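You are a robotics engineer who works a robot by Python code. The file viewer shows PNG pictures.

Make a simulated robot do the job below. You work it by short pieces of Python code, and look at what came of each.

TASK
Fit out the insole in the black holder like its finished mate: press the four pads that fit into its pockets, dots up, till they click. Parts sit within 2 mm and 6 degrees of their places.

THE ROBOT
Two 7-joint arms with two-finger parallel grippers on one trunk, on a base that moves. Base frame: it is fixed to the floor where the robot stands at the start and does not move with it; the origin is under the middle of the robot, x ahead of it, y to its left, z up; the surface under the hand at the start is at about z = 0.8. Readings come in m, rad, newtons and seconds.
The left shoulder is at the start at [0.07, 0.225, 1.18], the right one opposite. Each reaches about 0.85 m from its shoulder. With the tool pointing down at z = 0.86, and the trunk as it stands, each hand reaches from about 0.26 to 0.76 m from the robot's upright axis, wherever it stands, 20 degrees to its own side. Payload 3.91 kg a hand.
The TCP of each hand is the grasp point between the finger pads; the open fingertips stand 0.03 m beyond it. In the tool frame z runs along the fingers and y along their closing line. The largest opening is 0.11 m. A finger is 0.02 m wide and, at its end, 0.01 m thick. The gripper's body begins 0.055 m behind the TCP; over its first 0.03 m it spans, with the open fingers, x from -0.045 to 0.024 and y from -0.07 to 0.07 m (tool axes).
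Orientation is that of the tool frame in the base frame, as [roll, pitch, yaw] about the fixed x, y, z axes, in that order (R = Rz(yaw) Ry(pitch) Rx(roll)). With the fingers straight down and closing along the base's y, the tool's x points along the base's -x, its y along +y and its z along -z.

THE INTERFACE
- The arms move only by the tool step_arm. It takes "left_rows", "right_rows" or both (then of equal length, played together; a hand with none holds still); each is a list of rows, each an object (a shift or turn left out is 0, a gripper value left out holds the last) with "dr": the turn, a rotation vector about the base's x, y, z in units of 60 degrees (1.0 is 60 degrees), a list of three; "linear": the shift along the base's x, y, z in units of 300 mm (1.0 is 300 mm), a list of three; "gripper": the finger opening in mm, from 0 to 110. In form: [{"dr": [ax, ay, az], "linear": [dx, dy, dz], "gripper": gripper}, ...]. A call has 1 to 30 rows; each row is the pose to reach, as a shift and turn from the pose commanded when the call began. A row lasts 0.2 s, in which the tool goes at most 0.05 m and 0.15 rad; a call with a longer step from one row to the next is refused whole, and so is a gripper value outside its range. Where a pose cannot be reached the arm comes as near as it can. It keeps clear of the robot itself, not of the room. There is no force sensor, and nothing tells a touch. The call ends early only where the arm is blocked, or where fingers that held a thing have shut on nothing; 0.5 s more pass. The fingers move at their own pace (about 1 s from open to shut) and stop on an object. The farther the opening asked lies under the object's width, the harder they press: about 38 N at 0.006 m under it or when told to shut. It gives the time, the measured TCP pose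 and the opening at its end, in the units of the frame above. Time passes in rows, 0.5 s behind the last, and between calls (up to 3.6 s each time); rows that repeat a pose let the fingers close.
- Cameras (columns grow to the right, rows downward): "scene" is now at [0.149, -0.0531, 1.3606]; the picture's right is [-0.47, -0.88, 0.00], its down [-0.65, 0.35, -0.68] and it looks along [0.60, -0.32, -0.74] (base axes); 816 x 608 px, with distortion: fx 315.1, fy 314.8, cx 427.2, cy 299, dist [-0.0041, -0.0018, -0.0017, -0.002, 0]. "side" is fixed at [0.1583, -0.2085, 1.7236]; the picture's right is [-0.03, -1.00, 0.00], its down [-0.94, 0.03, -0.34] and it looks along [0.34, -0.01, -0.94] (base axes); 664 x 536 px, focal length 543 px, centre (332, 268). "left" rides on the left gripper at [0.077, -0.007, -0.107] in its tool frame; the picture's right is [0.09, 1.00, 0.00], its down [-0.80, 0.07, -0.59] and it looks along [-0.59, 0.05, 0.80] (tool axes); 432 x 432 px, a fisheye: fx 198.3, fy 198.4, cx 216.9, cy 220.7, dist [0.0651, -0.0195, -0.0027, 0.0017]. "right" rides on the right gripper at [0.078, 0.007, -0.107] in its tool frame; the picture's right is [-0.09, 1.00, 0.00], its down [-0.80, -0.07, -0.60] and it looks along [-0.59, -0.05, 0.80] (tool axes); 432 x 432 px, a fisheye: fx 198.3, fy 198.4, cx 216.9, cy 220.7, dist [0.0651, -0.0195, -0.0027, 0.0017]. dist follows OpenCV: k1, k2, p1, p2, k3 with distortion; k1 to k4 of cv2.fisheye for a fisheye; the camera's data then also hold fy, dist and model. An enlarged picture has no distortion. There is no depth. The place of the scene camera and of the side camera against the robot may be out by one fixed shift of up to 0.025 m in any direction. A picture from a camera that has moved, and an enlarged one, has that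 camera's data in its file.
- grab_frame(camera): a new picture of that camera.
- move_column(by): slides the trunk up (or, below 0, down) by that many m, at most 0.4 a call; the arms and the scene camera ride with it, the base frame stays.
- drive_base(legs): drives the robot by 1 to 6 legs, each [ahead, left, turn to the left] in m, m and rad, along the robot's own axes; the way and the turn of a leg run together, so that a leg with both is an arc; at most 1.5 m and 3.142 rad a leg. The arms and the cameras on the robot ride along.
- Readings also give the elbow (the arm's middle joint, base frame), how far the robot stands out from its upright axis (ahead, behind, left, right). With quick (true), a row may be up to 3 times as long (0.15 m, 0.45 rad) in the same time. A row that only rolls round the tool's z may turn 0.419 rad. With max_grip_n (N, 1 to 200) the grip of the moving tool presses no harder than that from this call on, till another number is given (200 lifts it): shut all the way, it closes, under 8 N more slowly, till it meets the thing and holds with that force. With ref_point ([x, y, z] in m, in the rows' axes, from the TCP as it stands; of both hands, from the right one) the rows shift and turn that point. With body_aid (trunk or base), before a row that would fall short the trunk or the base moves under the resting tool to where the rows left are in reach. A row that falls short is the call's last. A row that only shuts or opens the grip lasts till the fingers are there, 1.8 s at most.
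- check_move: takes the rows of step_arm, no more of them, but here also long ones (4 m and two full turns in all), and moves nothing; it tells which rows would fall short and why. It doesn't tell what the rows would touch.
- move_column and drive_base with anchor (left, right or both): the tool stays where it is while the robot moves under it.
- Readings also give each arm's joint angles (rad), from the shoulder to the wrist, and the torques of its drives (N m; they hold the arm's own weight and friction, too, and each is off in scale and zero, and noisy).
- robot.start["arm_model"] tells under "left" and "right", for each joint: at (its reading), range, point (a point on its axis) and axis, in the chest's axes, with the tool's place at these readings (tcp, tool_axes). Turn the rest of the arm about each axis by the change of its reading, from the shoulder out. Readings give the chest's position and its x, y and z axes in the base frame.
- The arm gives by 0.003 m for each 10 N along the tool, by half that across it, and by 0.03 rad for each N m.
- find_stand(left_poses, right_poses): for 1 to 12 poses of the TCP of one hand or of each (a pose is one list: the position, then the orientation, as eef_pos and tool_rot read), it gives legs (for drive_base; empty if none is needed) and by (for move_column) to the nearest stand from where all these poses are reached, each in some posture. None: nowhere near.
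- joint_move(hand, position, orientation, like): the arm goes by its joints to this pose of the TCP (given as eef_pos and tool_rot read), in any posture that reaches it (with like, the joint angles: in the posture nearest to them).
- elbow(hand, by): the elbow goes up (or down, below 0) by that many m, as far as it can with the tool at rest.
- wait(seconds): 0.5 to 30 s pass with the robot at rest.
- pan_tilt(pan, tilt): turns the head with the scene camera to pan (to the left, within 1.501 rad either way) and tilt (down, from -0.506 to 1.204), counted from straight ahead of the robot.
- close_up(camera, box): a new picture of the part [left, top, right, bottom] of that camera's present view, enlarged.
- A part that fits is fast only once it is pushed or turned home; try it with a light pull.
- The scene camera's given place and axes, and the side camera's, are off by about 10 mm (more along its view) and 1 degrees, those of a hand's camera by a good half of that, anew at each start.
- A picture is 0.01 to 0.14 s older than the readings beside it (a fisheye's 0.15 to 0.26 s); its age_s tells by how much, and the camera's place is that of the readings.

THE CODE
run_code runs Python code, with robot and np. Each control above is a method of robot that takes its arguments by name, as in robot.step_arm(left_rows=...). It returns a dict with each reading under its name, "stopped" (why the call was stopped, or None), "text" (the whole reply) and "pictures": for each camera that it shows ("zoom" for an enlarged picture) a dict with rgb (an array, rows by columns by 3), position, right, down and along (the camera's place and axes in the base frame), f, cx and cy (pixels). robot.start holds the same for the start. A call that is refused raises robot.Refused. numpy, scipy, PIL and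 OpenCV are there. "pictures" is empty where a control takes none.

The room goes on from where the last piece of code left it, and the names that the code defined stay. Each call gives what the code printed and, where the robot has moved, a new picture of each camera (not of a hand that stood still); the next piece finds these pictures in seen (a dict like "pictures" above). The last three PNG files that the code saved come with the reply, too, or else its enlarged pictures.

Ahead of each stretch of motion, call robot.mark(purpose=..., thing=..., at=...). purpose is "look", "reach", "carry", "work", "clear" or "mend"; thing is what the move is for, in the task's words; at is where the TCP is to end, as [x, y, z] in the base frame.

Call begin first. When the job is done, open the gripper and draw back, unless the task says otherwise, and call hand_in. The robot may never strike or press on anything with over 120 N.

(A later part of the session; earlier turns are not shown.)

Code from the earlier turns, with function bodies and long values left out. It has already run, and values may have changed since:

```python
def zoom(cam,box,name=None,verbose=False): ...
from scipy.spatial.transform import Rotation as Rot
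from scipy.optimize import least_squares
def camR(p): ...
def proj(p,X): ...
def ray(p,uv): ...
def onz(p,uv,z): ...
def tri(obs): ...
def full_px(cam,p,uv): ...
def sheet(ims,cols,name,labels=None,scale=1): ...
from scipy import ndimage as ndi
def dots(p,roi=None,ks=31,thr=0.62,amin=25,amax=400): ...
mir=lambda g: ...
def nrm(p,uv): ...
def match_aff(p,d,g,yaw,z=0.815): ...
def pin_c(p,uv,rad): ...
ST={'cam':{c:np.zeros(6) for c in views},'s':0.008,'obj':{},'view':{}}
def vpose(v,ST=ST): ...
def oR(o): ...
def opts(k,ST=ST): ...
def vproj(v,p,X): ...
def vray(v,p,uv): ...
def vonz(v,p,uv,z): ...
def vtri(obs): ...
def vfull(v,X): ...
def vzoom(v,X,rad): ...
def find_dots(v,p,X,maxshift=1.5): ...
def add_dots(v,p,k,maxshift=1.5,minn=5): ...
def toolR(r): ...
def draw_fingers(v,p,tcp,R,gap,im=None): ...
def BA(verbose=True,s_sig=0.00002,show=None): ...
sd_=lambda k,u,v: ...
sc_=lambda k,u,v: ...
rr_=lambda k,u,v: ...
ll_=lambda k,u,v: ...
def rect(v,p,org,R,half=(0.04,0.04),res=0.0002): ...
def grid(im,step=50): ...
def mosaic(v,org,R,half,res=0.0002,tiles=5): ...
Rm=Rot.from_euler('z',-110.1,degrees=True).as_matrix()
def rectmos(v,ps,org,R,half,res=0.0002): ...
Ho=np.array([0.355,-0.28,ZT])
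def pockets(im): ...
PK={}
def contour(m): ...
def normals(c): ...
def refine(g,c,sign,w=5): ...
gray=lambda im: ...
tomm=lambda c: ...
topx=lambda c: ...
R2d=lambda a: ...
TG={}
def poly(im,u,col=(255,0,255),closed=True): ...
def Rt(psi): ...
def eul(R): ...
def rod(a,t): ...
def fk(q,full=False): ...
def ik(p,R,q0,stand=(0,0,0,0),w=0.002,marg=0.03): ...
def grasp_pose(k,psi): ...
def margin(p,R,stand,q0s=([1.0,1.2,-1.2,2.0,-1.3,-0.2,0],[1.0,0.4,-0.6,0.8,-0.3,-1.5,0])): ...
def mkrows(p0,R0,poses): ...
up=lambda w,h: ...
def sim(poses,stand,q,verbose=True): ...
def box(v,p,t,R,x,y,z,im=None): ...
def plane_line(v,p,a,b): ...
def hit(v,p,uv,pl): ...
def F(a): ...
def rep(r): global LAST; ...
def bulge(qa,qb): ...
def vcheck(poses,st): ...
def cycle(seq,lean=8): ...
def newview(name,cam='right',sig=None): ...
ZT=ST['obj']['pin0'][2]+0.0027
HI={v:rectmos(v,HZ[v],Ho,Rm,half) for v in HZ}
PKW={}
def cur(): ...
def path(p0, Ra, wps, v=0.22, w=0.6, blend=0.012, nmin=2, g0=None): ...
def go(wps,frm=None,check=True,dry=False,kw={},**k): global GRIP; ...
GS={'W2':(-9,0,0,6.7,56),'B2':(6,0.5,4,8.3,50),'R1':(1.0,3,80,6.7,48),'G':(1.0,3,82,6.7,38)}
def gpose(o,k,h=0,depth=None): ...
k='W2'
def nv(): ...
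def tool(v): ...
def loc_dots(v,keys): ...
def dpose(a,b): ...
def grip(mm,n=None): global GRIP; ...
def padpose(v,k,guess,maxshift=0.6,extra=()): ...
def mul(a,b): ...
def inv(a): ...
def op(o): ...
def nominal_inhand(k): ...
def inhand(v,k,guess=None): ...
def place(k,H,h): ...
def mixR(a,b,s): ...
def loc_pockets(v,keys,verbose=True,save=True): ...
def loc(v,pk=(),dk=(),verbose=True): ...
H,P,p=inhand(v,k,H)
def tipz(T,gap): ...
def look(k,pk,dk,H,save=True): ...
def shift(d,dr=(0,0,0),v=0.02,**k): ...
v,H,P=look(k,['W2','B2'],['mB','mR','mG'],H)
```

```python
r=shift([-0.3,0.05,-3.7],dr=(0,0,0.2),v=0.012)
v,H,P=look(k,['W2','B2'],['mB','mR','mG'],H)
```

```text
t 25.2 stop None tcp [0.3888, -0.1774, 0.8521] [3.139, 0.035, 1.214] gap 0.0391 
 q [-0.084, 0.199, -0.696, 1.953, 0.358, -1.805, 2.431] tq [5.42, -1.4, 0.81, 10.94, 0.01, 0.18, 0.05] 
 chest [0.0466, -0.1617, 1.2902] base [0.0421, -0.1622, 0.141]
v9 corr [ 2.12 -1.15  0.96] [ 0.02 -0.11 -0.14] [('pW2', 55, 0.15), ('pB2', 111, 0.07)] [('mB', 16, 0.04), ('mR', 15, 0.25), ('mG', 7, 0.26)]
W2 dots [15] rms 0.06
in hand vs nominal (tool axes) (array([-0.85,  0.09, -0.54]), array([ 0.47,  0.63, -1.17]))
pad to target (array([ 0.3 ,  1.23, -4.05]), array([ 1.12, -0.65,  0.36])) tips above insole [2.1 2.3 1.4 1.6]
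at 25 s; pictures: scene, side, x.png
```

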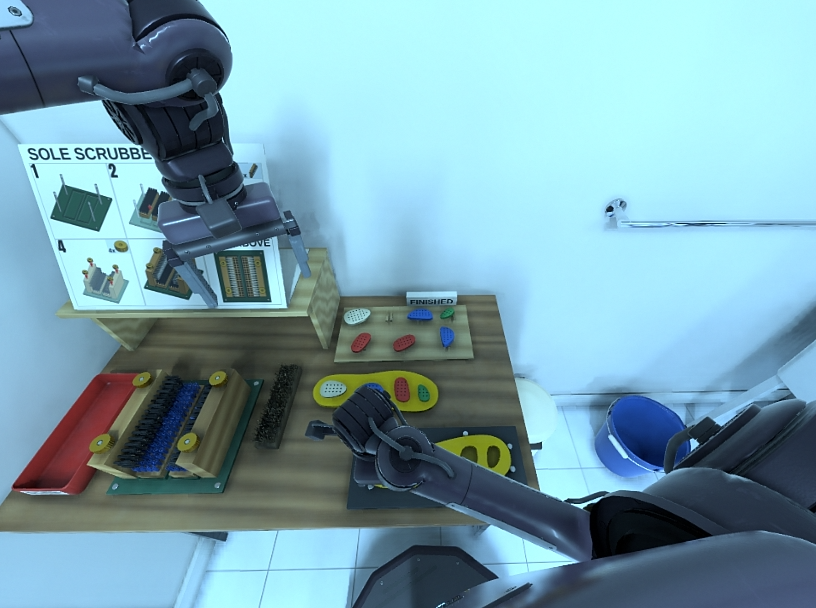

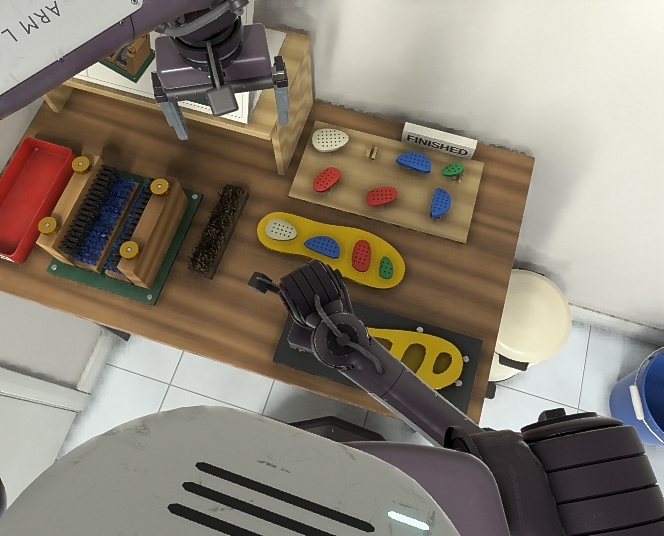

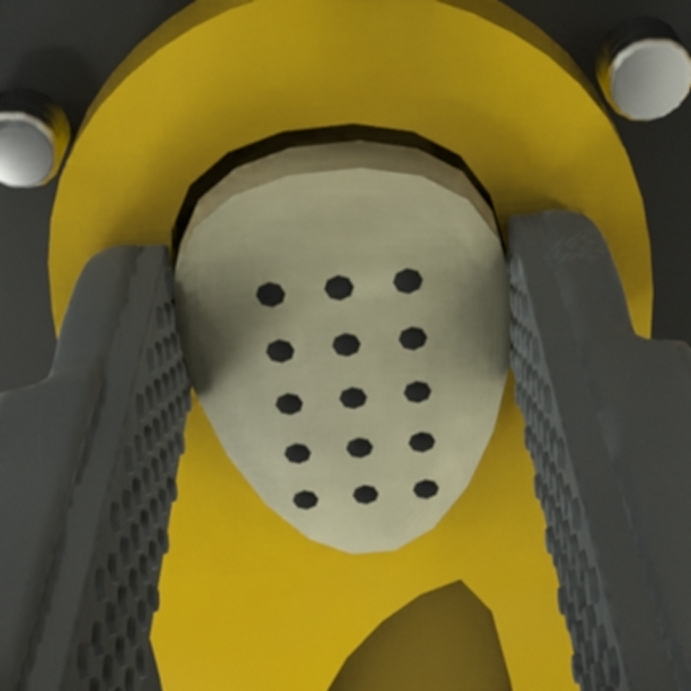

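```python
r=shift([0.35,1.4,0.2],v=0.008)
v,H,P=look(k,['W2','B2'],['mB','mR','mG'],H)
```

```text
t 25.7 stop None tcp [0.3891, -0.177, 0.8522] [3.139, 0.035, 1.214] gap 0.0391 
 q [-0.082, 0.197, -0.696, 1.951, 0.36, -1.805, 2.431] tq [6.06, -2.23, 0.22, 11.36, -0.1, 0.19, 0.09] 
 chest [0.0465, -0.1622, 1.2901] base [0.0421, -0.1622, 0.141]
v10 corr [ 2.13 -1.64  0.72] [ 0.29  0.03 -0.1 ] [('pW2', 52, 0.47), ('pB2', 107, 0.13)] [('mB', 17, 0.21), ('mR', 15, 0.23), ('mG', 7, 0.62)]
W2 dots [15] rms 0.06
in hand vs nominal (tool axes) (array([-0.77,  0.08, -0.65]), array([ 0.46,  0.11, -1.15]))
pad to target (array([ 0.3 ,  0.59, -3.71]), array([ 1.29, -1.03,  0.37])) tips above insole [1.7 1.7 1.2 1.1]
at 26 s; pictures: scene, side, x.png
```

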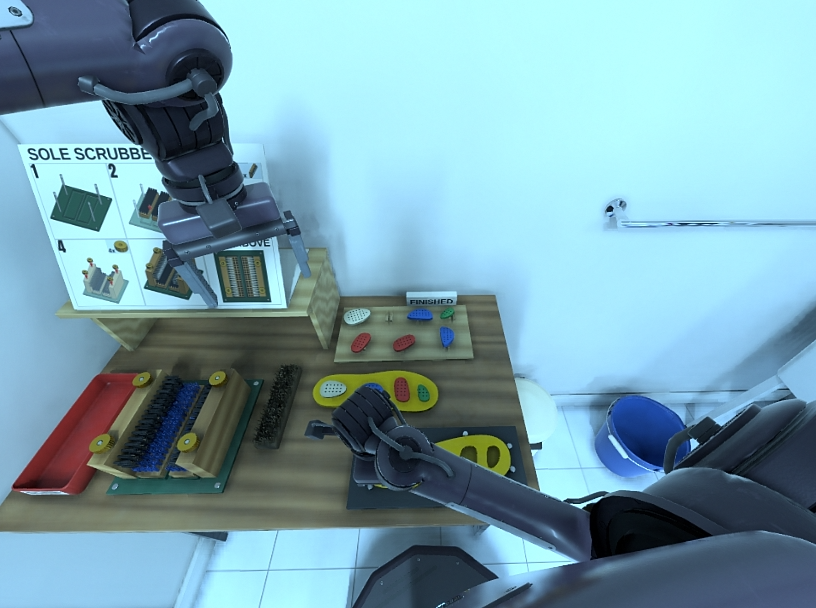

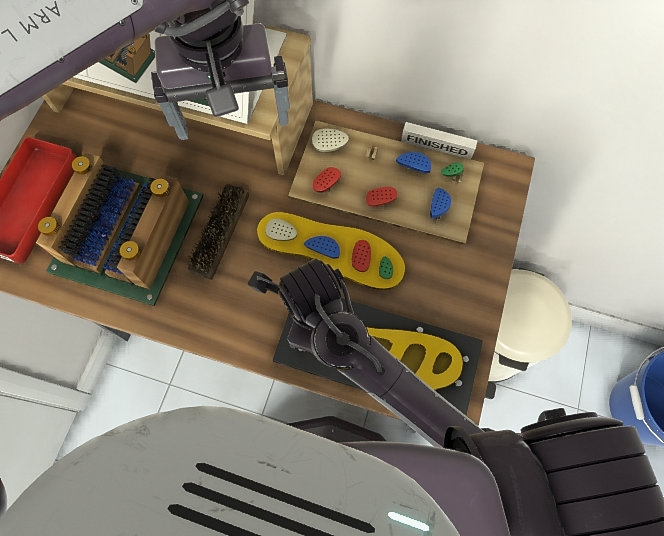

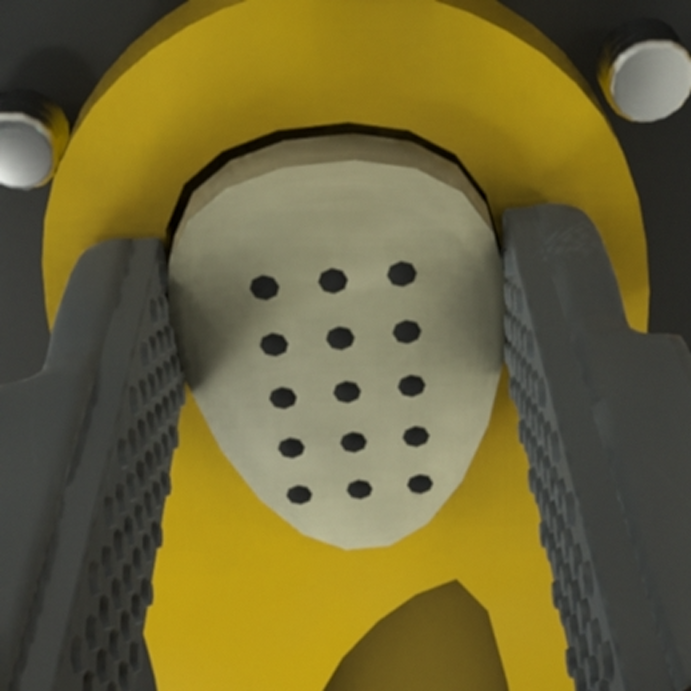

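```python
c,n=refine(gray(HI['scene']),contour(PK['scene'][0]),-1,4); OUTW=Ho+np.c_[tomm(c)+[0.0,0.13],np.zeros(len(c))]/1000@Rm.T
INS=np.zeros(3); TG0={kk:TG[kk].copy() for kk in TG}
def insT(X,s): return Ho+(X-Ho)@rod([0,0,1],s[2]).T+[s[0],s[1],0]
def loc(v,pk=(),dk=(),verbose=True,upd=True):
    global INS
    pics={};od=[]
    for kk in dk:
        try: p=vzoom(v,ST['obj'][kk][:3],0.036); b=find_dots(v,p,opts(kk),0.6)
        except Exception as ex: continue
        if b is not None and len(b[1])>=5: od.append((kk,p,opts(kk)[b[1]],b[2]))
    for kk in pk:
        try: pics[kk]=vzoom(v,TG[kk][:3]-[0,0,0.005],0.042); pics['o'+kk]=vzoom(v,TG[kk][:3]-[0,0,0.005],0.065)
        except Exception as ex: pass
    G_={kk:gray(p['rgb']) for kk,p in pics.items()}; x=np.r_[ST['view'][v],INS]
    for wmm in(3,1.5,0.7):
        ob=[]
        for kk,p in pics.items():
            outer=kk[0]=='o'; X0=OUTW[::8] if outer else PKW[kk][::4]; X=insT(X0,x[6:]); R,t=vpose(v); dep=((X-t)@R)[:,2]
            u=vproj(v,p,X); nw_=np.c_[normals(X[:,:2]),np.zeros(len(X))]*(-1 if outer else 1)
            tg=vproj(v,p,np.roll(X,-2,0))-vproj(v,p,np.roll(X,2,0)); n=np.c_[tg[:,1],-tg[:,0]]; n/=np.linalg.norm(n,axis=1)[:,None]+1e-9
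            n*=np.sign(((vproj(v,p,X+nw_*0.001)-u)*n).sum(1))[:,None]
            sc=p['f']/((TG[kk.lstrip('o')][:3]-t)@R)[2]/1000; w=max(wmm*sc,2.5); Hh,W=G_[kk].shape
            ok=(dep>0.03)&(u[:,0]>w+4)&(u[:,0]<W-w-4)&(u[:,1]>w+4)&(u[:,1]<Hh-w-4)
            if outer:
                wall=-((vproj(v,p,X-[0,0,0.008])-u)*n).sum(1); ok&=(wall<0)|(wall>2*w)
            X0,u,n=X0[ok],u[ok],n[ok]
            if len(u)<6: continue
            s=np.arange(-w,w+.01,0.1); Pp=u[:,None]+n[:,None]*s[None,:,None]
            val=ndi.map_coordinates(G_[kk],[Pp[...,1],Pp[...,0]],order=3); d=np.gradient(val,axis=1); j=d.argmax(1); e=u+n*s[j][:,None]
            col=lambda q:np.array([ndi.map_coordinates(p['rgb'][...,c].astype(float),[q[:,1],q[:,0]],order=1) for c in range(3)]).T
            co,ci=col(e+n*3),col(e-n*3); yel=lambda c:(c[:,2]<0.55*c[:,1])&(c[:,1]>0.6*c[:,0])&(c[:,0]>0.7*c[:,1])
            ok=yel(co)&(yel(ci)|(ci.max(1)<(60 if outer else 35)))&(co[:,:2].sum(1)>1.2*ci[:,:2].sum(1))&(j>0)&(j<len(s)-1)
            if ok.sum()>5: ob.append((kk,p,X0[ok],e[ok],n[ok]))
        def f(x):
            ST['view'][v]=x[:6]; return np.concatenate([((vproj(v,p,insT(X,x[6:]))-e)*n).sum(1)/0.5 for kk,p,X,e,n in ob]+[(vproj(v,p,X)-u).ravel()/0.3 for kk,p,X,u in od]+[x/([.003]*3+[.003]*3+[.0007,.0007,.005])])
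        sol=least_squares(f,x,x_scale=0.001,loss='soft_l1' if wmm>2 else 'cauchy'); x=sol.x; f(x)
    if upd:
        INS=x[6:].copy()
        for kk in TG: TG[kk]=np.r_[insT(TG0[kk][:3],INS),0,0,TG0[kk][5]+INS[2]]
    if verbose: print(v,'corr',(x[:3]*1000).round(2),np.degrees(x[3:6]).round(2),'insole',(x[6:8]*1000).round(2),np.degrees(x[8]).round(2),[('p'+kk,len(X),round(float(np.median(abs(((vproj(v,p,insT(X,x[6:]))-e)*n).sum(1)))),2)) for kk,p,X,e,n in ob],[(kk,len(X),round(float(np.median(abs(vproj(v,p,X)-u))),2)) for kk,p,X,u in od])
    return pics
v,H,P=look(k,['W2','B2'],['mB','mR','mG'],H)
```

```text
v11 corr [ 1.32 -0.81  0.1 ] [ 0.08 -0.18 -0.07] insole [-0.11  0.58] 0.18 [('pW2', 56, 0.11), ('poW2', 51, 0.08), ('pB2', 107, 0.07)] [('mB', 15, 0.12), ('mR', 15, 0.11), ('mG', 7, 0.19)]
W2 dots [15] rms 0.06
in hand vs nominal (tool axes) (array([-0.77,  0.08, -0.65]), array([ 0.46,  0.11, -1.15]))
pad to target (array([ 0.25,  0.89, -3.26]), array([ 1.52, -0.81,  0.52])) tips above insole [1.2 1.4 0.6 0.7]
at 26 s; pictures: x.png
```

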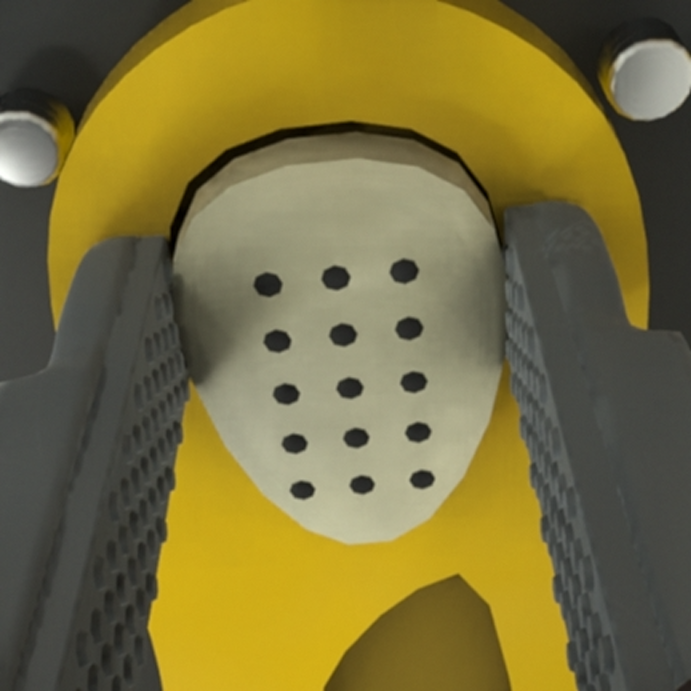

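```python
r=shift([0.25,0.9,0.0],v=0.008)
v,H,P=look(k,['W2','B2'],['mB','mR','mG'],H)
```

```text
t 26.5 stop None tcp [0.3899, -0.1754, 0.8516] [3.138, 0.033, 1.212] gap 0.0391 
 q [-0.079, 0.195, -0.7, 1.95, 0.36, -1.803, 2.433] tq [5.97, -2.28, 0.44, 11.5, -0.12, -0.01, 0.04] 
 chest [0.0466, -0.1619, 1.2902] base [0.0421, -0.1622, 0.141]
v12 corr [ 0.52 -0.01  2.08] [ 0.17 -0.05 -0.15] insole [0.05 0.88] 0.07 [('poW2', 68, 0.08), ('pB2', 103, 0.07)] [('mB', 17, 0.07), ('mR', 15, 0.11), ('mG', 7, 0.48)]
W2 dots [15] rms 0.06
in hand vs nominal (tool axes) (array([-0.78,  0.08, -0.64]), array([ 0.46,  0.1 , -1.15]))
pad to target (array([-0.06, -0.65, -3.36]), array([ 1.48, -0.79,  0.43])) tips above insole [1.3 1.5 0.7 0.9]
at 26 s; pictures: scene, side, x.png
```

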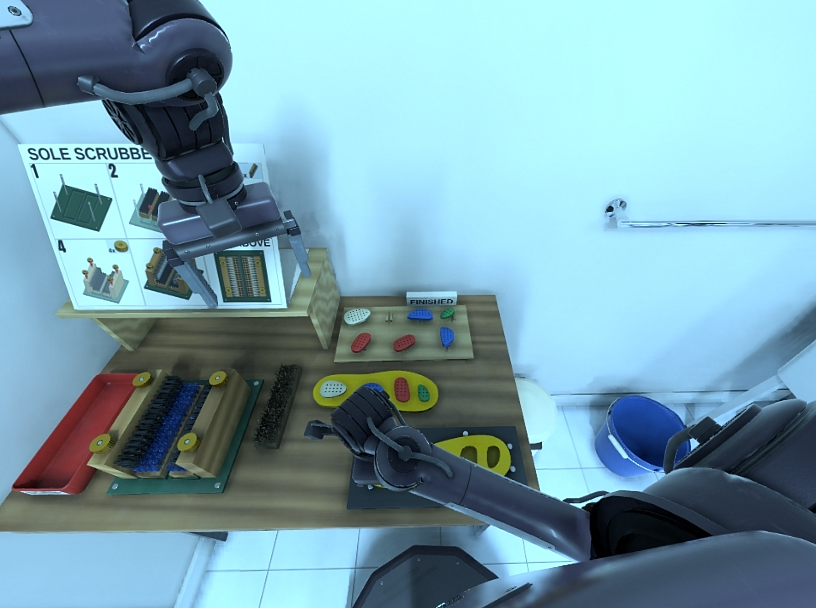

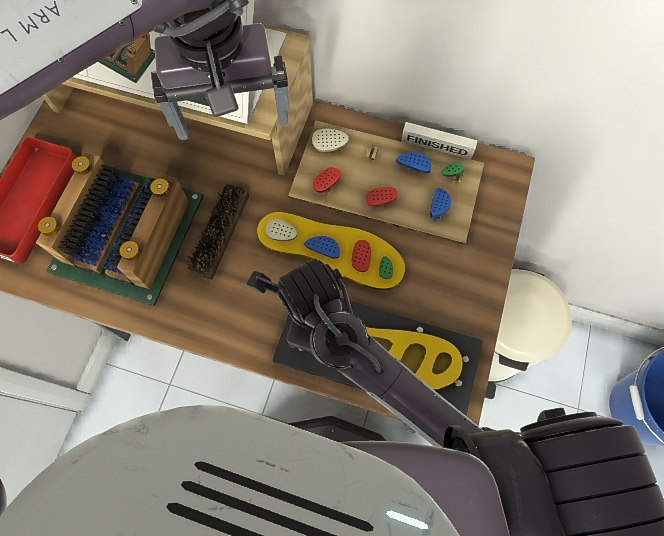

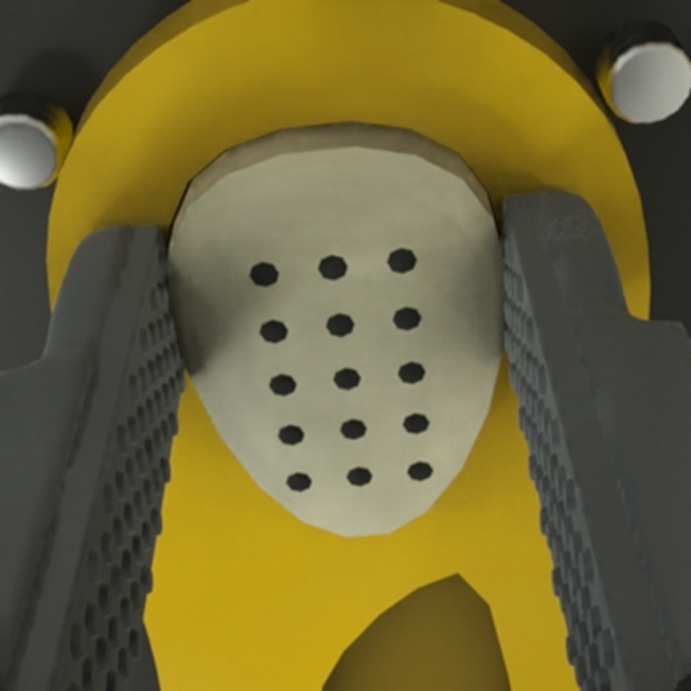

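```python
robot.mark(purpose='clear',thing='small white pad',at=F(cur()[0]))
grip(47)
def look2(k,pk,dk,P,save=True):
    v=nv(); pics=loc(v,pk,dk); P,p=padpose(v,k,P); print('pad to target',dpose(P,op(TG[k])),'tips above insole',tipz(tool(v),LAST['right_finger_gap']).round(1))
    if save:
        q=vzoom(v,TG[k][:3]-[0,0,0.003],0.042); sheet([q['rgb']],1,'x',scale=1.6)
    return v,P
v,P=look2(k,['W2','B2'],['mB','mR','mG'],P)
```

```text
t 27.3 stop None tcp [0.3898, -0.1751, 0.8516] [3.135, 0.031, 1.218] gap 0.0472 
 q [-0.079, 0.197, -0.702, 1.95, 0.358, -1.801, 2.431] tq [6.4, -1.7, 0.23, 11.27, -0.12, 0.01, 0.07] 
 chest [0.0466, -0.1618, 1.2901] base [0.0421, -0.1622, 0.141]
v13 corr [ 2.3  -0.45 -0.85] [ 0.08 -0.2  -0.05] insole [0.05 0.97] -0.11 [('poW2', 86, 0.1), ('pB2', 102, 0.06), ('poB2', 43, 0.01)] [('mB', 15, 0.13), ('mR', 15, 0.12), ('mG', 7, 0.08)]
W2 dots [15] rms 0.03
pad to target (array([ 0.32, -0.3 , -0.69]), array([0.01, 0.  , 0.43])) tips above insole [1.  1.4 0.4 0.8]
at 27 s; pictures: scene, right, side, x.png
```

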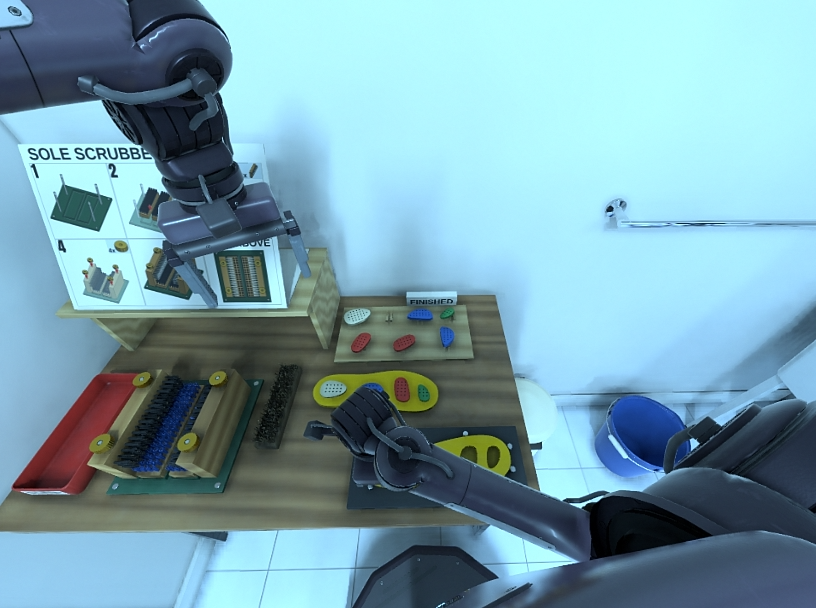

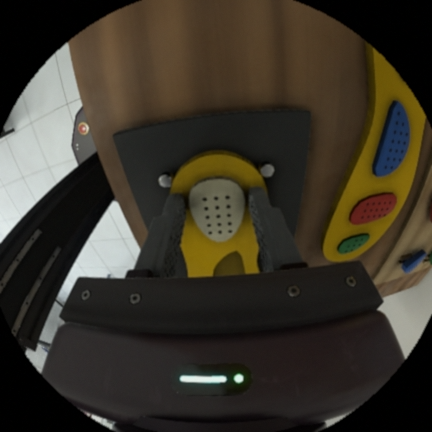

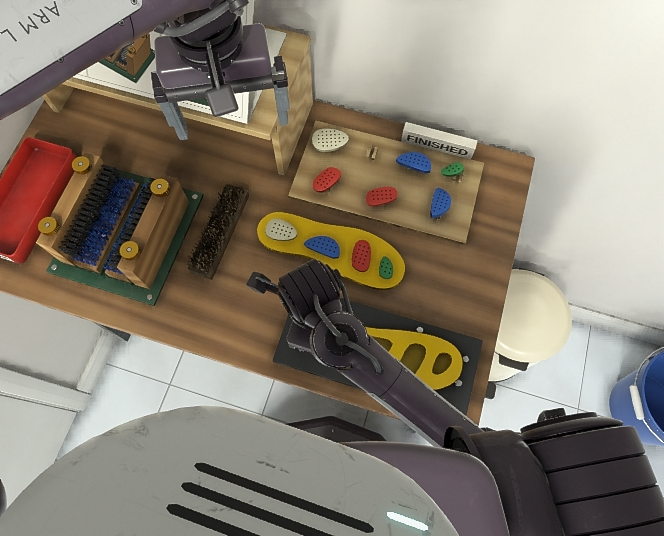

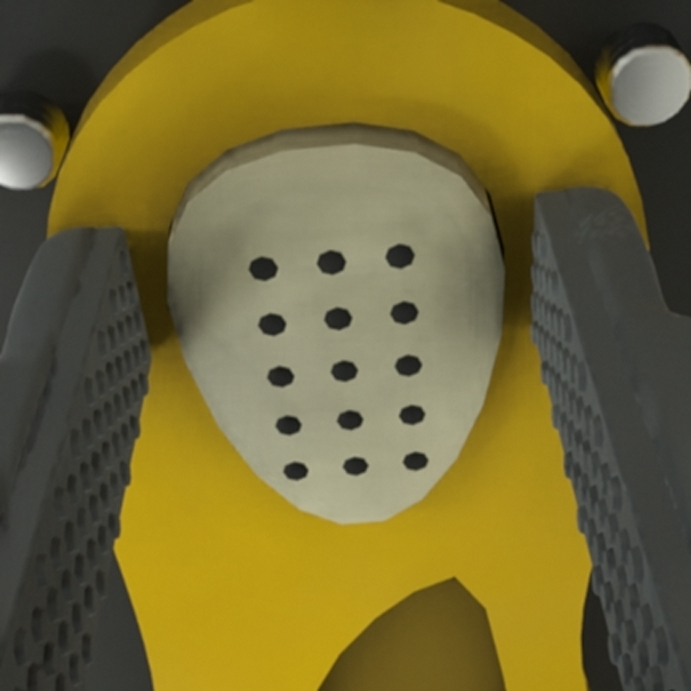

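```python
PC={'W2':(-2.5,0),'B2':(2,1.5),'R1':(0.5,0.5),'G':(0,0)}
def presspose(k,h):
    t,R=op(TG[k]); return t+R@np.array([PC[k][0],PC[k][1],30+h])/1000,R@Rt(GS[k][2])
def force(r0,r1):
    q=np.array(r1['right_joint angles']); a,b,ps_,ax=fk(q,True); a=a+b[:,2]*0.03; J=np.cross(ax,a-ps_)
    dt=np.array(r1['right_joint torques'])-np.array(r0['right_joint torques']); return np.linalg.lstsq(J,dt,rcond=None)[0].round(1)
T=tool(v); a=presspose(k,7)
robot.mark(purpose='work',thing='small white pad',at=F(presspose(k,0)[0]))
r0=go([(T[0]+[0,0,0.010],T[1],47),(a[0],a[1],2)],frm=T,v=0.03,blend=0.002,kw={'max_grip_n':200})
v=nv(); loc(v,['W2','B2'],['mB','mR','mG']); T=tool(v); print(dpose(T,presspose(k,0)))
assert LAST['right_finger_gap']<0.022
r1=go([presspose(k,2),presspose(k,-10)],frm=T,v=0.02,blend=0.001); print('force',force(r0,r1))
v=nv(); loc(v,['W2','B2'],['mB','mR','mG']); T=tool(v); print(dpose(T,presspose(k,0)))
q=vzoom(v,TG[k][:3]-[0,0,0.003],0.042); sheet([q['rgb']],1,'x',scale=1.6)
```

```text
t 28.7 stop None tcp [0.3865, -0.184, 0.8641] [3.138, 0.005, 1.236] gap 0.0001 
 q [-0.119, 0.206, -0.663, 2.014, 0.36, -1.806, 2.381] tq [6.22, -1.25, 0.26, 12.17, -0.16, 0.07, 0.1] 
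 chest [0.0465, -0.1619, 1.2901] base [0.0421, -0.1622, 0.141]
v14 corr [1.98 2.14 0.31] [-0.35 -0.   -0.5 ] insole [0.07 0.83] -0.12 [('poW2', 88, 0.08), ('pB2', 30, 0.08)] [('mB', 17, 0.07), ('mR', 15, 0.07), ('mG', 7, 0.41)]
(array([-0.31, -1.72, -6.53]), array([0.52, 0.06, 0.39]))
t 30.2 stop None tcp [0.3871, -0.1834, 0.8566] [3.141, -0.005, 1.244] gap 0.0001 
 q [-0.136, 0.195, -0.644, 1.998, 0.361, -1.778, 2.349] tq [1.73, 1.06, 0.7, 1.07, -0.2, 0.99, -0.01] 
 chest [0.0436, -0.1634, 1.2903] base [0.042, -0.1622, 0.141]
force [  9.3   4.1 -33.9]
v15 corr [-0.08 -0.96  1.65] [ 0.08 -0.41 -0.14] insole [0.1  0.97] -0.08 [('pW2', 8, 0.35), ('poW2', 115, 0.09), ('poB2', 17, 0.09)] [('mB', 17, 0.08), ('mR', 15, 0.08), ('mG', 7, 0.27)]
(array([ 0.51,  2.06, -0.15]), array([-0.39,  0.43, -0.37]))
at 30 s; pictures: scene, right, side, x.png
```

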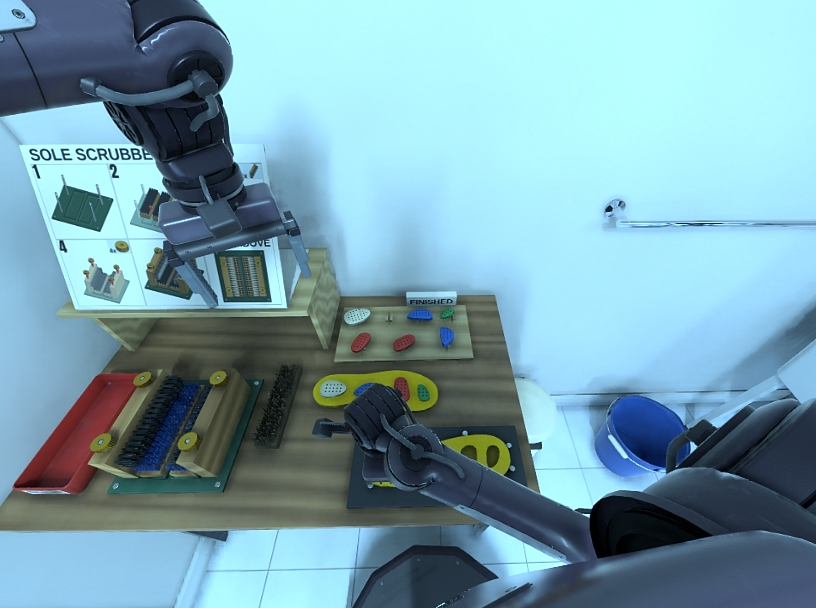

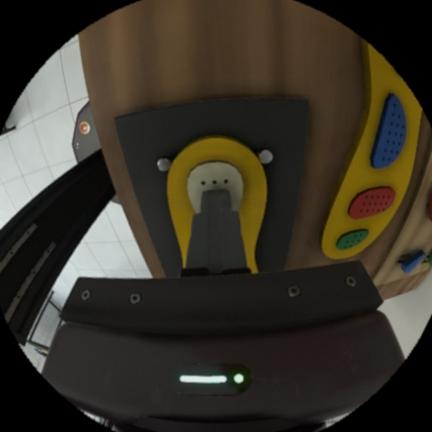

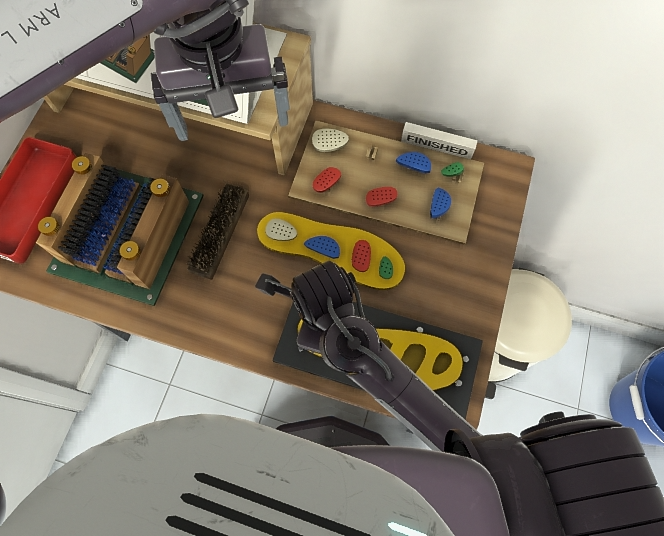

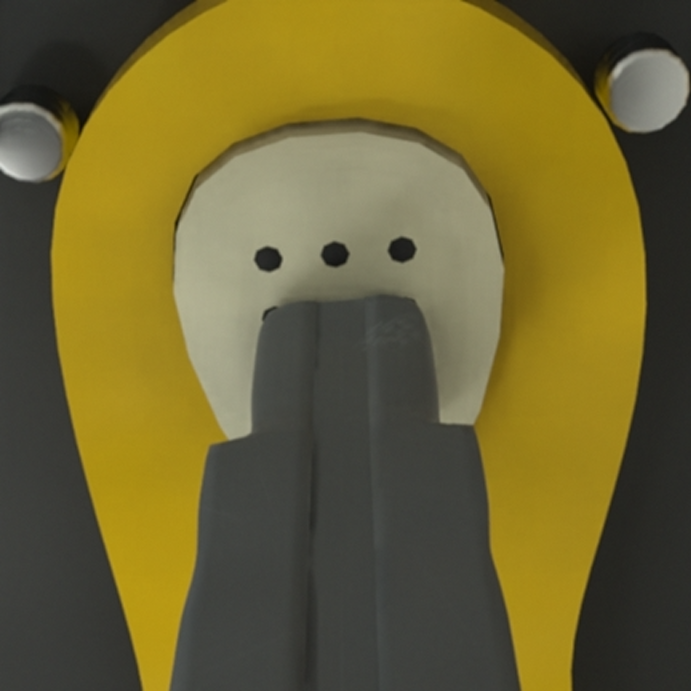

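```python
C=presspose(k,-10); g2=gpose(TG[k],k,0,depth=-4)
robot.mark(purpose='work',thing='small white pad',at=F(gpose(TG[k],k,0,depth=4.6)[0]))
r=go([presspose(k,5)+(2,),g2+(48,)],frm=C,v=0.03,blend=0.001)
v,P=look2(k,['W2','B2'],['mB','mR','mG'],op(TG[k])); print(dpose(tool(v),g2))
```

```text
t 32.0 stop None tcp [0.3896, -0.1793, 0.8603] [-3.138, -0.007, 1.244] gap 0.0483 
 q [-0.12, 0.188, -0.656, 2.0, 0.363, -1.798, 2.358] tq [6.56, -2.02, 0.12, 12.28, -0.12, 0.0, 0.12] 
 chest [0.0457, -0.1613, 1.2887] base [0.0421, -0.1622, 0.141]
v16 corr [0.23 0.1  0.88] [-0.1  -0.07 -0.07] insole [0.02 0.88] -0.16 [('poW2', 101, 0.11), ('pB2', 126, 0.09), ('poB2', 20, 0.11)] [('mB', 17, 0.07), ('mR', 15, 0.08), ('mG', 7, 0.07)]
W2 dots [15] rms 0.03
pad to target (array([ 0.2 , -0.2 ,  0.31]), array([-0.01,  0.03,  0.35])) tips above insole [9.5 9.3 9.7 9.5]
(array([ 0.46,  2.64, -0.13]), array([-0.48, -0.05, -0.37]))
at 32 s; pictures: scene, right, side, x.png
```

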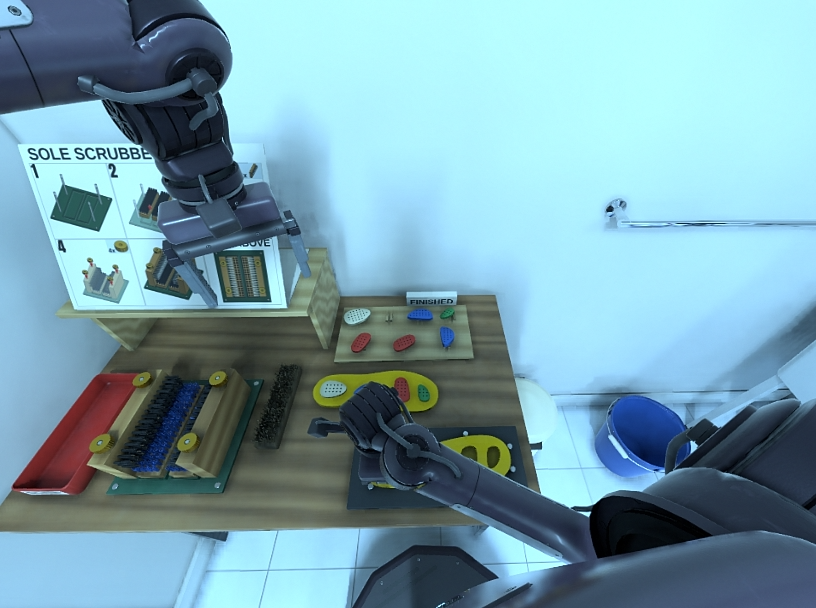

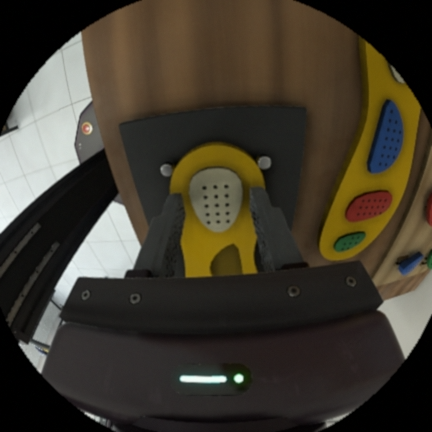

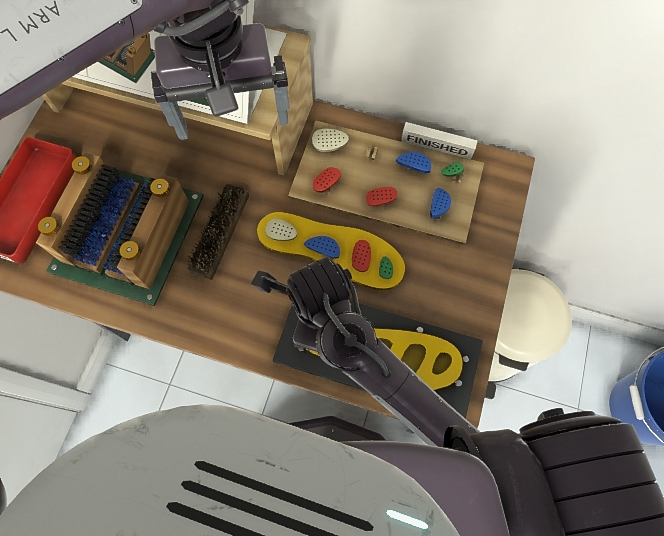

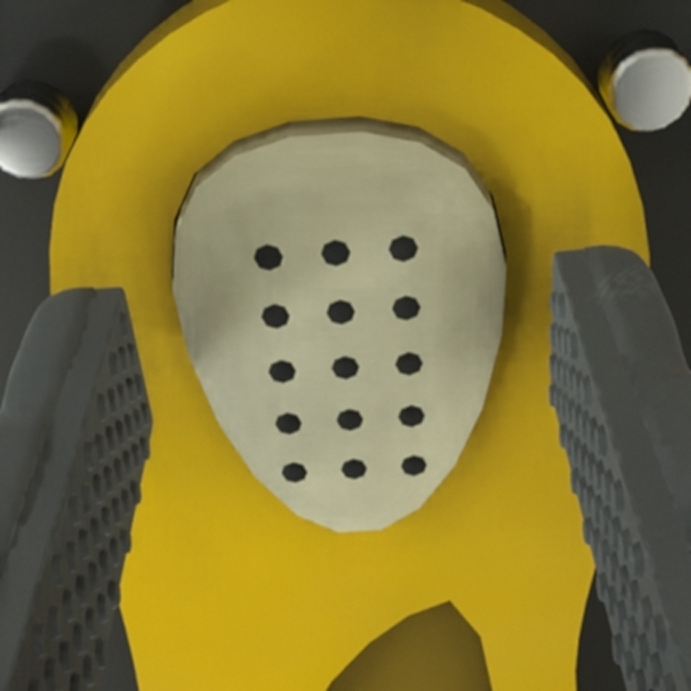

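```python
def pulltest(k,v,pk,dk,opening):
    d=(TG[k][2]-ZT)*1000-0.7; g3=gpose(TG[k],k,0,depth=d)
    go([g3],frm=tool(v),v=0.025)
    ra=grip(0,4)
    v,P=look2(k,pk,dk,op(TG[k]),False); A=zoom('right',[140,130,300,290]); Ta=tool(v)
    rb=shift([0,0,2.5],v=0.008); print('force',force(ra,rb))
    v=nv(); loc(v,(),dk,upd=False); P2,_=padpose(v,k,P); print('tool rose',dpose(Ta,tool(v)),'pad rose',dpose(P,P2)); B=zoom('right',[140,130,300,290])
    df=np.clip(128+2*(B['rgb'].astype(int)-A['rgb']),0,255).astype(np.uint8); sheet([A['rgb'],B['rgb'],df],3,'x',scale=1.4)
    return v
v=pulltest(k,v,['W2','B2'],['mB','mR','mG'],48)
```

```text
t 33.2 stop None tcp [0.3893, -0.1765, 0.8516] [3.141, 0.002, 1.233] gap 0.0483 
 q [-0.112, 0.19, -0.672, 1.97, 0.368, -1.777, 2.377] tq [5.6, -1.74, 0.12, 12.2, -0.08, 0.11, 0.11] 
 chest [0.0458, -0.1613, 1.2887] base [0.042, -0.1622, 0.141]
t 34.3 stop None tcp [0.389, -0.1767, 0.8517] [-3.14, 0.002, 1.233] gap 0.0397 
 q [-0.113, 0.188, -0.67, 1.97, 0.368, -1.778, 2.374] tq [6.77, -1.74, 0.13, 12.44, -0.12, -0.02, 0.12] 
 chest [0.0456, -0.1612, 1.2887] base [0.0421, -0.1622, 0.141]
v17 corr [ 1.06 -0.02  0.64] [ 0.06 -0.16 -0.19] insole [-0.34  0.51] -0.06 [('poW2', 70, 0.08), ('pB2', 97, 0.05)] [('mB', 16, 0.08), ('mR', 15, 0.1), ('mG', 7, 0.14)]
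W2 dots [15] rms 0.05
pad to target (array([ 0.22, -0.18,  0.43]), array([-0.05, -0.01,  0.4 ])) tips above insole [1.2 1.2 1.2 1.2]
t 35.2 stop None tcp [0.389, -0.177, 0.8536] [-3.14, 0.002, 1.233] gap 0.0397 
 q [-0.11, 0.188, -0.672, 1.974, 0.368, -1.784, 2.374] tq [6.32, -1.59, 0.39, 12.61, -0.12, 0.04, 0.06] 
 chest [0.0457, -0.1613, 1.2887] base [0.0421, -0.1622, 0.141]
force [-0.7 -0.7  0.5]
v18 corr [ 1.81  0.85 -0.95] [-0.01 -0.15 -0.09] insole [0. 0.] 0.0 [] [('mB', 17, 0.07), ('mR', 15, 0.09), ('mG', 7, 0.1)]
W2 dots [15] rms 0.05
tool rose (array([0.03, 0.08, 0.54]), array([-0.01,  0.05, -0.02])) pad rose (array([0.07, 0.11, 0.69]), array([ 0.06, -0.05, -0.01]))
at 35 s; pictures: scene, right, side, x.png
```

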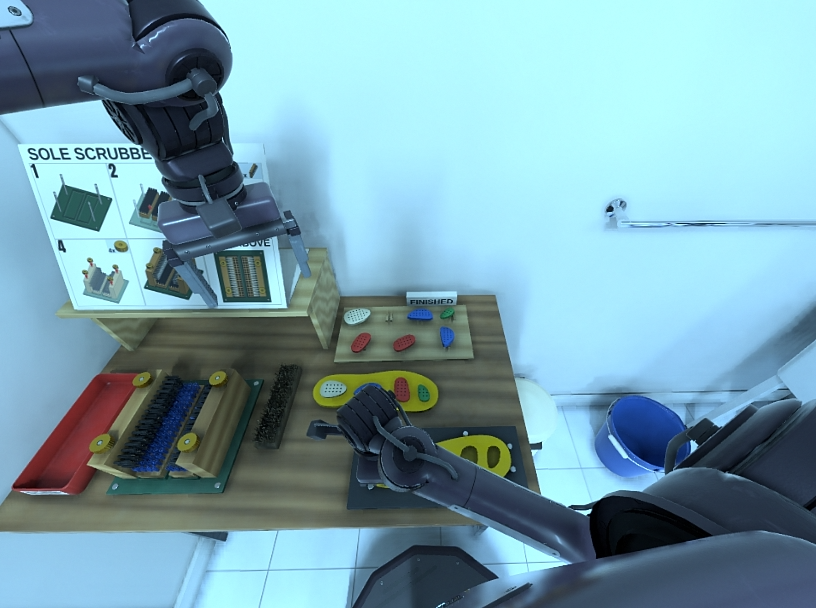

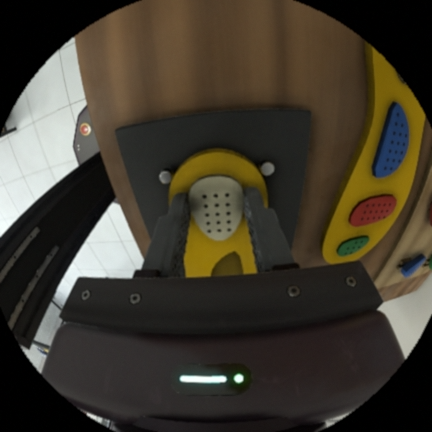

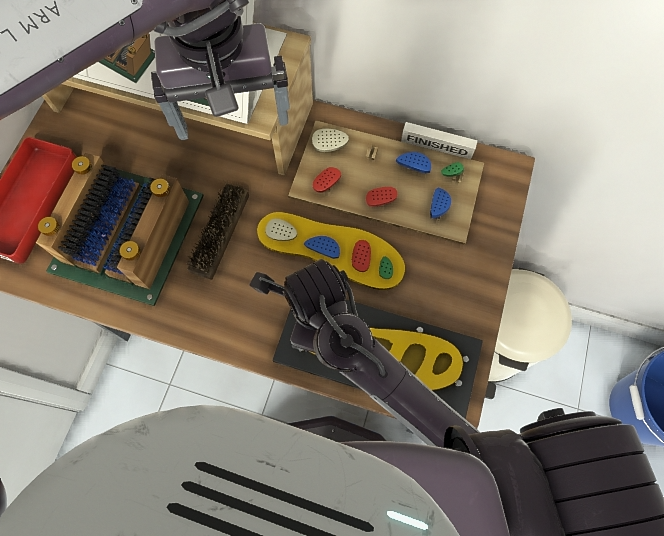

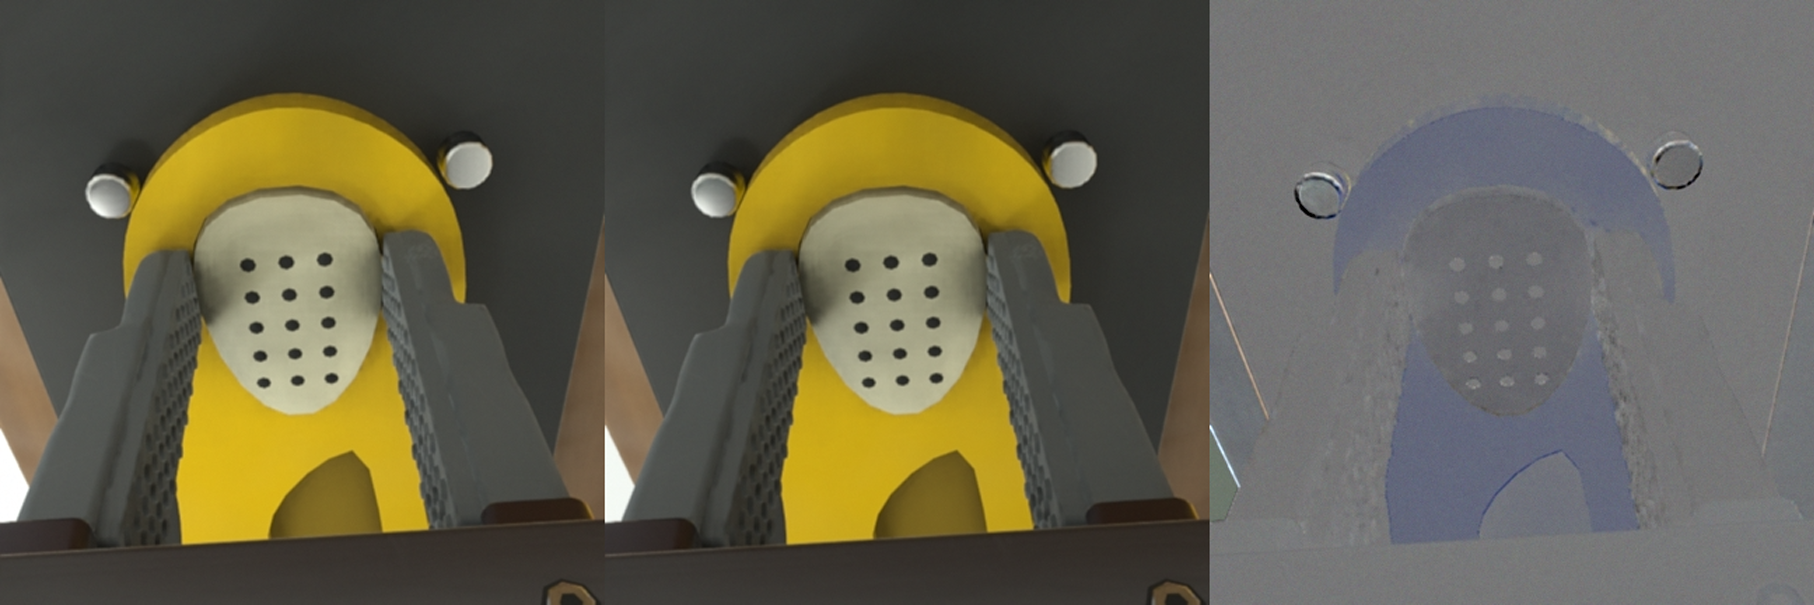

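```python
T=tool(v); robot.mark(purpose='clear',thing='small white pad',at=F(T[0]))
grip(50,15)
k='B2'; g=gpose(ST['obj'][k],k); hv=gpose(ST['obj'][k],k,18); hv2=gpose(ST['obj'][k],k,36)
wps=[(T[0]+[0,0,0.022],T[1]),(T[0]*0.88+hv2[0]*0.12+[0,0,0.026],mixR(T[1],hv[1],0.1)),hv2,hv]
robot.mark(purpose='reach',thing='blue arch pad',at=F(g[0]))
r=go(wps,frm=T,w=0.68,v=0.16)
v=nv(); loc_dots(v,['B2','R2','mG','mR']); T=tool(v); print('to grasp',dpose(T,g))
p=vzoom(v,T[0]+T[1][:,2]*0.03,0.05); sheet([p['rgb']],1,'x',scale=1.5)
```

```text
t 36.1 stop None tcp [0.3892, -0.1768, 0.8535] [-3.138, 0.003, 1.236] gap 0.0498 
 q [-0.11, 0.187, -0.67, 1.972, 0.368, -1.784, 2.374] tq [5.85, -2.24, 0.38, 11.94, -0.1, 0.11, 0.05] 
 chest [0.0456, -0.1613, 1.2887] base [0.0421, -0.1622, 0.141]
t 40.8 stop None tcp [0.6354, -0.4097, 0.8626] [3.138, -0.213, 2.834] gap 0.0498 
 q [0.56, 0.054, 0.407, 1.091, -0.504, -1.876, 0.59] tq [17.77, 2.9, -0.98, 11.9, -0.23, -0.15, 0.11] 
 chest [0.0464, -0.1621, 1.2894] base [0.0421, -0.1622, 0.141]
v19 corr [ 2.62 -1.45  0.48] [-0.   -0.1  -0.16] [('B2', 17, 0.13), ('R2', 15, 0.08), ('mG', 7, 0.36), ('mR', 15, 0.1)]
to grasp (array([ -3.38,   1.65, -17.28]), array([-0.13, -0.22,  0.24]))
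at 41 s; pictures: scene, right, side, x.png
```

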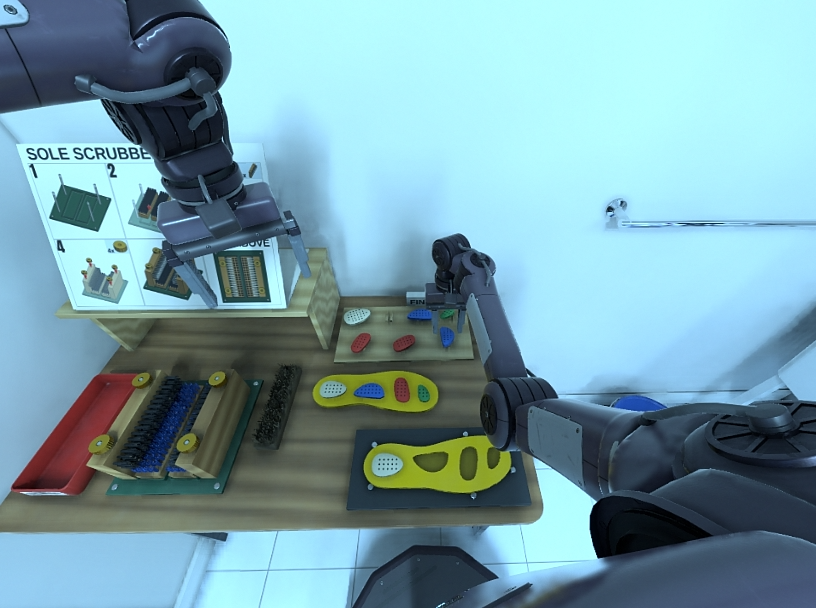

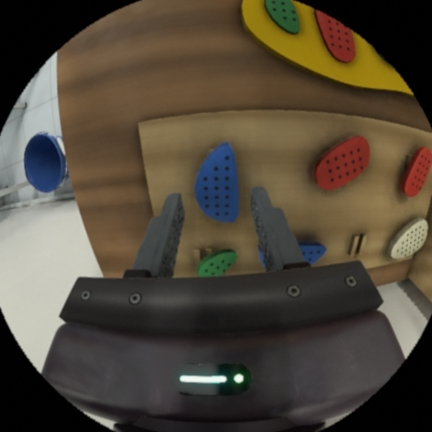

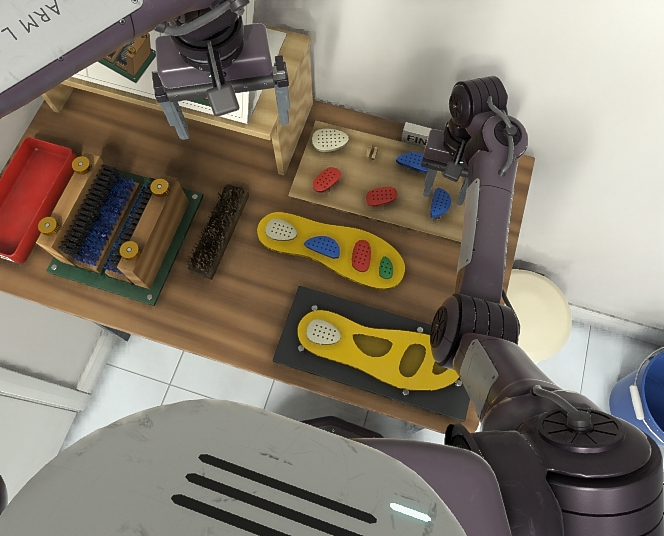

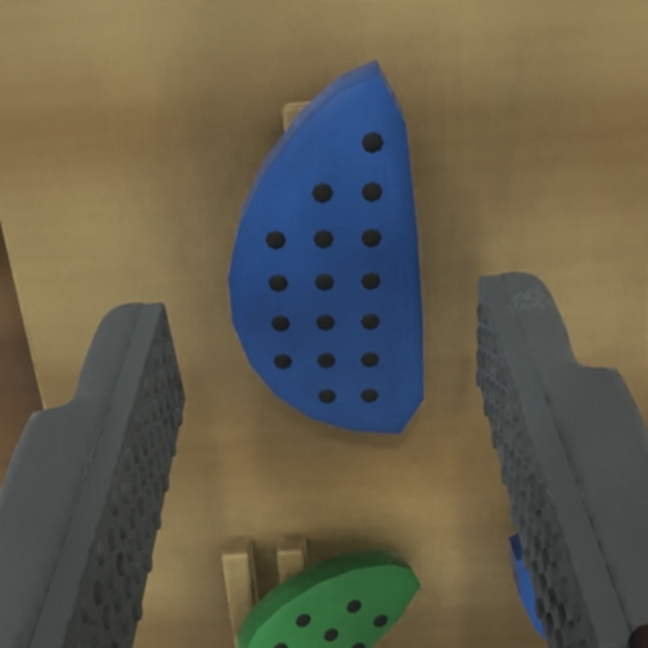

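```python
GS['B2']=(6,0.5,4,7.6,50); g=gpose(ST['obj'][k],k)
r=go([g],frm=T,v=0.04)
v=nv(); loc_dots(v,['B2','R2','mG','mR']); T=tool(v); e=dpose(T,g); print('to grasp',e)
assert np.linalg.norm(e[0])<2 and abs(e[0]@g[1][:,2])<1.1
grip(0,18)
v=nv(); loc_dots(v,['G','R2','mG','mR']); H,P,p=inhand(v,k); print('pad moved',dpose(op(ST['obj'][k]),P))
sheet([p['rgb']],1,'x',scale=1.5)
```

```text
t 42.1 stop None tcp [0.6324, -0.409, 0.8489] [3.138, -0.205, 2.844] gap 0.0498 
 q [0.541, 0.061, 0.391, 1.073, -0.506, -1.834, 0.59] tq [18.38, 3.34, -0.84, 11.44, -0.14, -0.03, 0.05] 
 chest [0.0464, -0.1621, 1.2894] base [0.0421, -0.1622, 0.141]
v20 corr [ 0.79 -0.75  2.51] [-0.09 -0.01 -0.04] [('B2', 17, 0.1), ('R2', 15, 0.09), ('mG', 7, 0.35), ('mR', 15, 0.12)]
to grasp (array([ 0.09, -1.33, -3.67]), array([ 0.08,  0.1 , -0.3 ]))
Traceback (most recent call last):
  File "code54", line 5, in <module>
    assert np.linalg.norm(e[0])<2 and abs(e[0]@g[1][:,2])<1.1
           ^^^^^^^^^^^^^^^^^^^^^^^^^^^^^^^^^^^^^^^^^^^^^^^^^^
AssertionError
at 42 s; pictures: scene, right, side, 466_zoom.png, 467_zoom.png, 468_zoom.png
```

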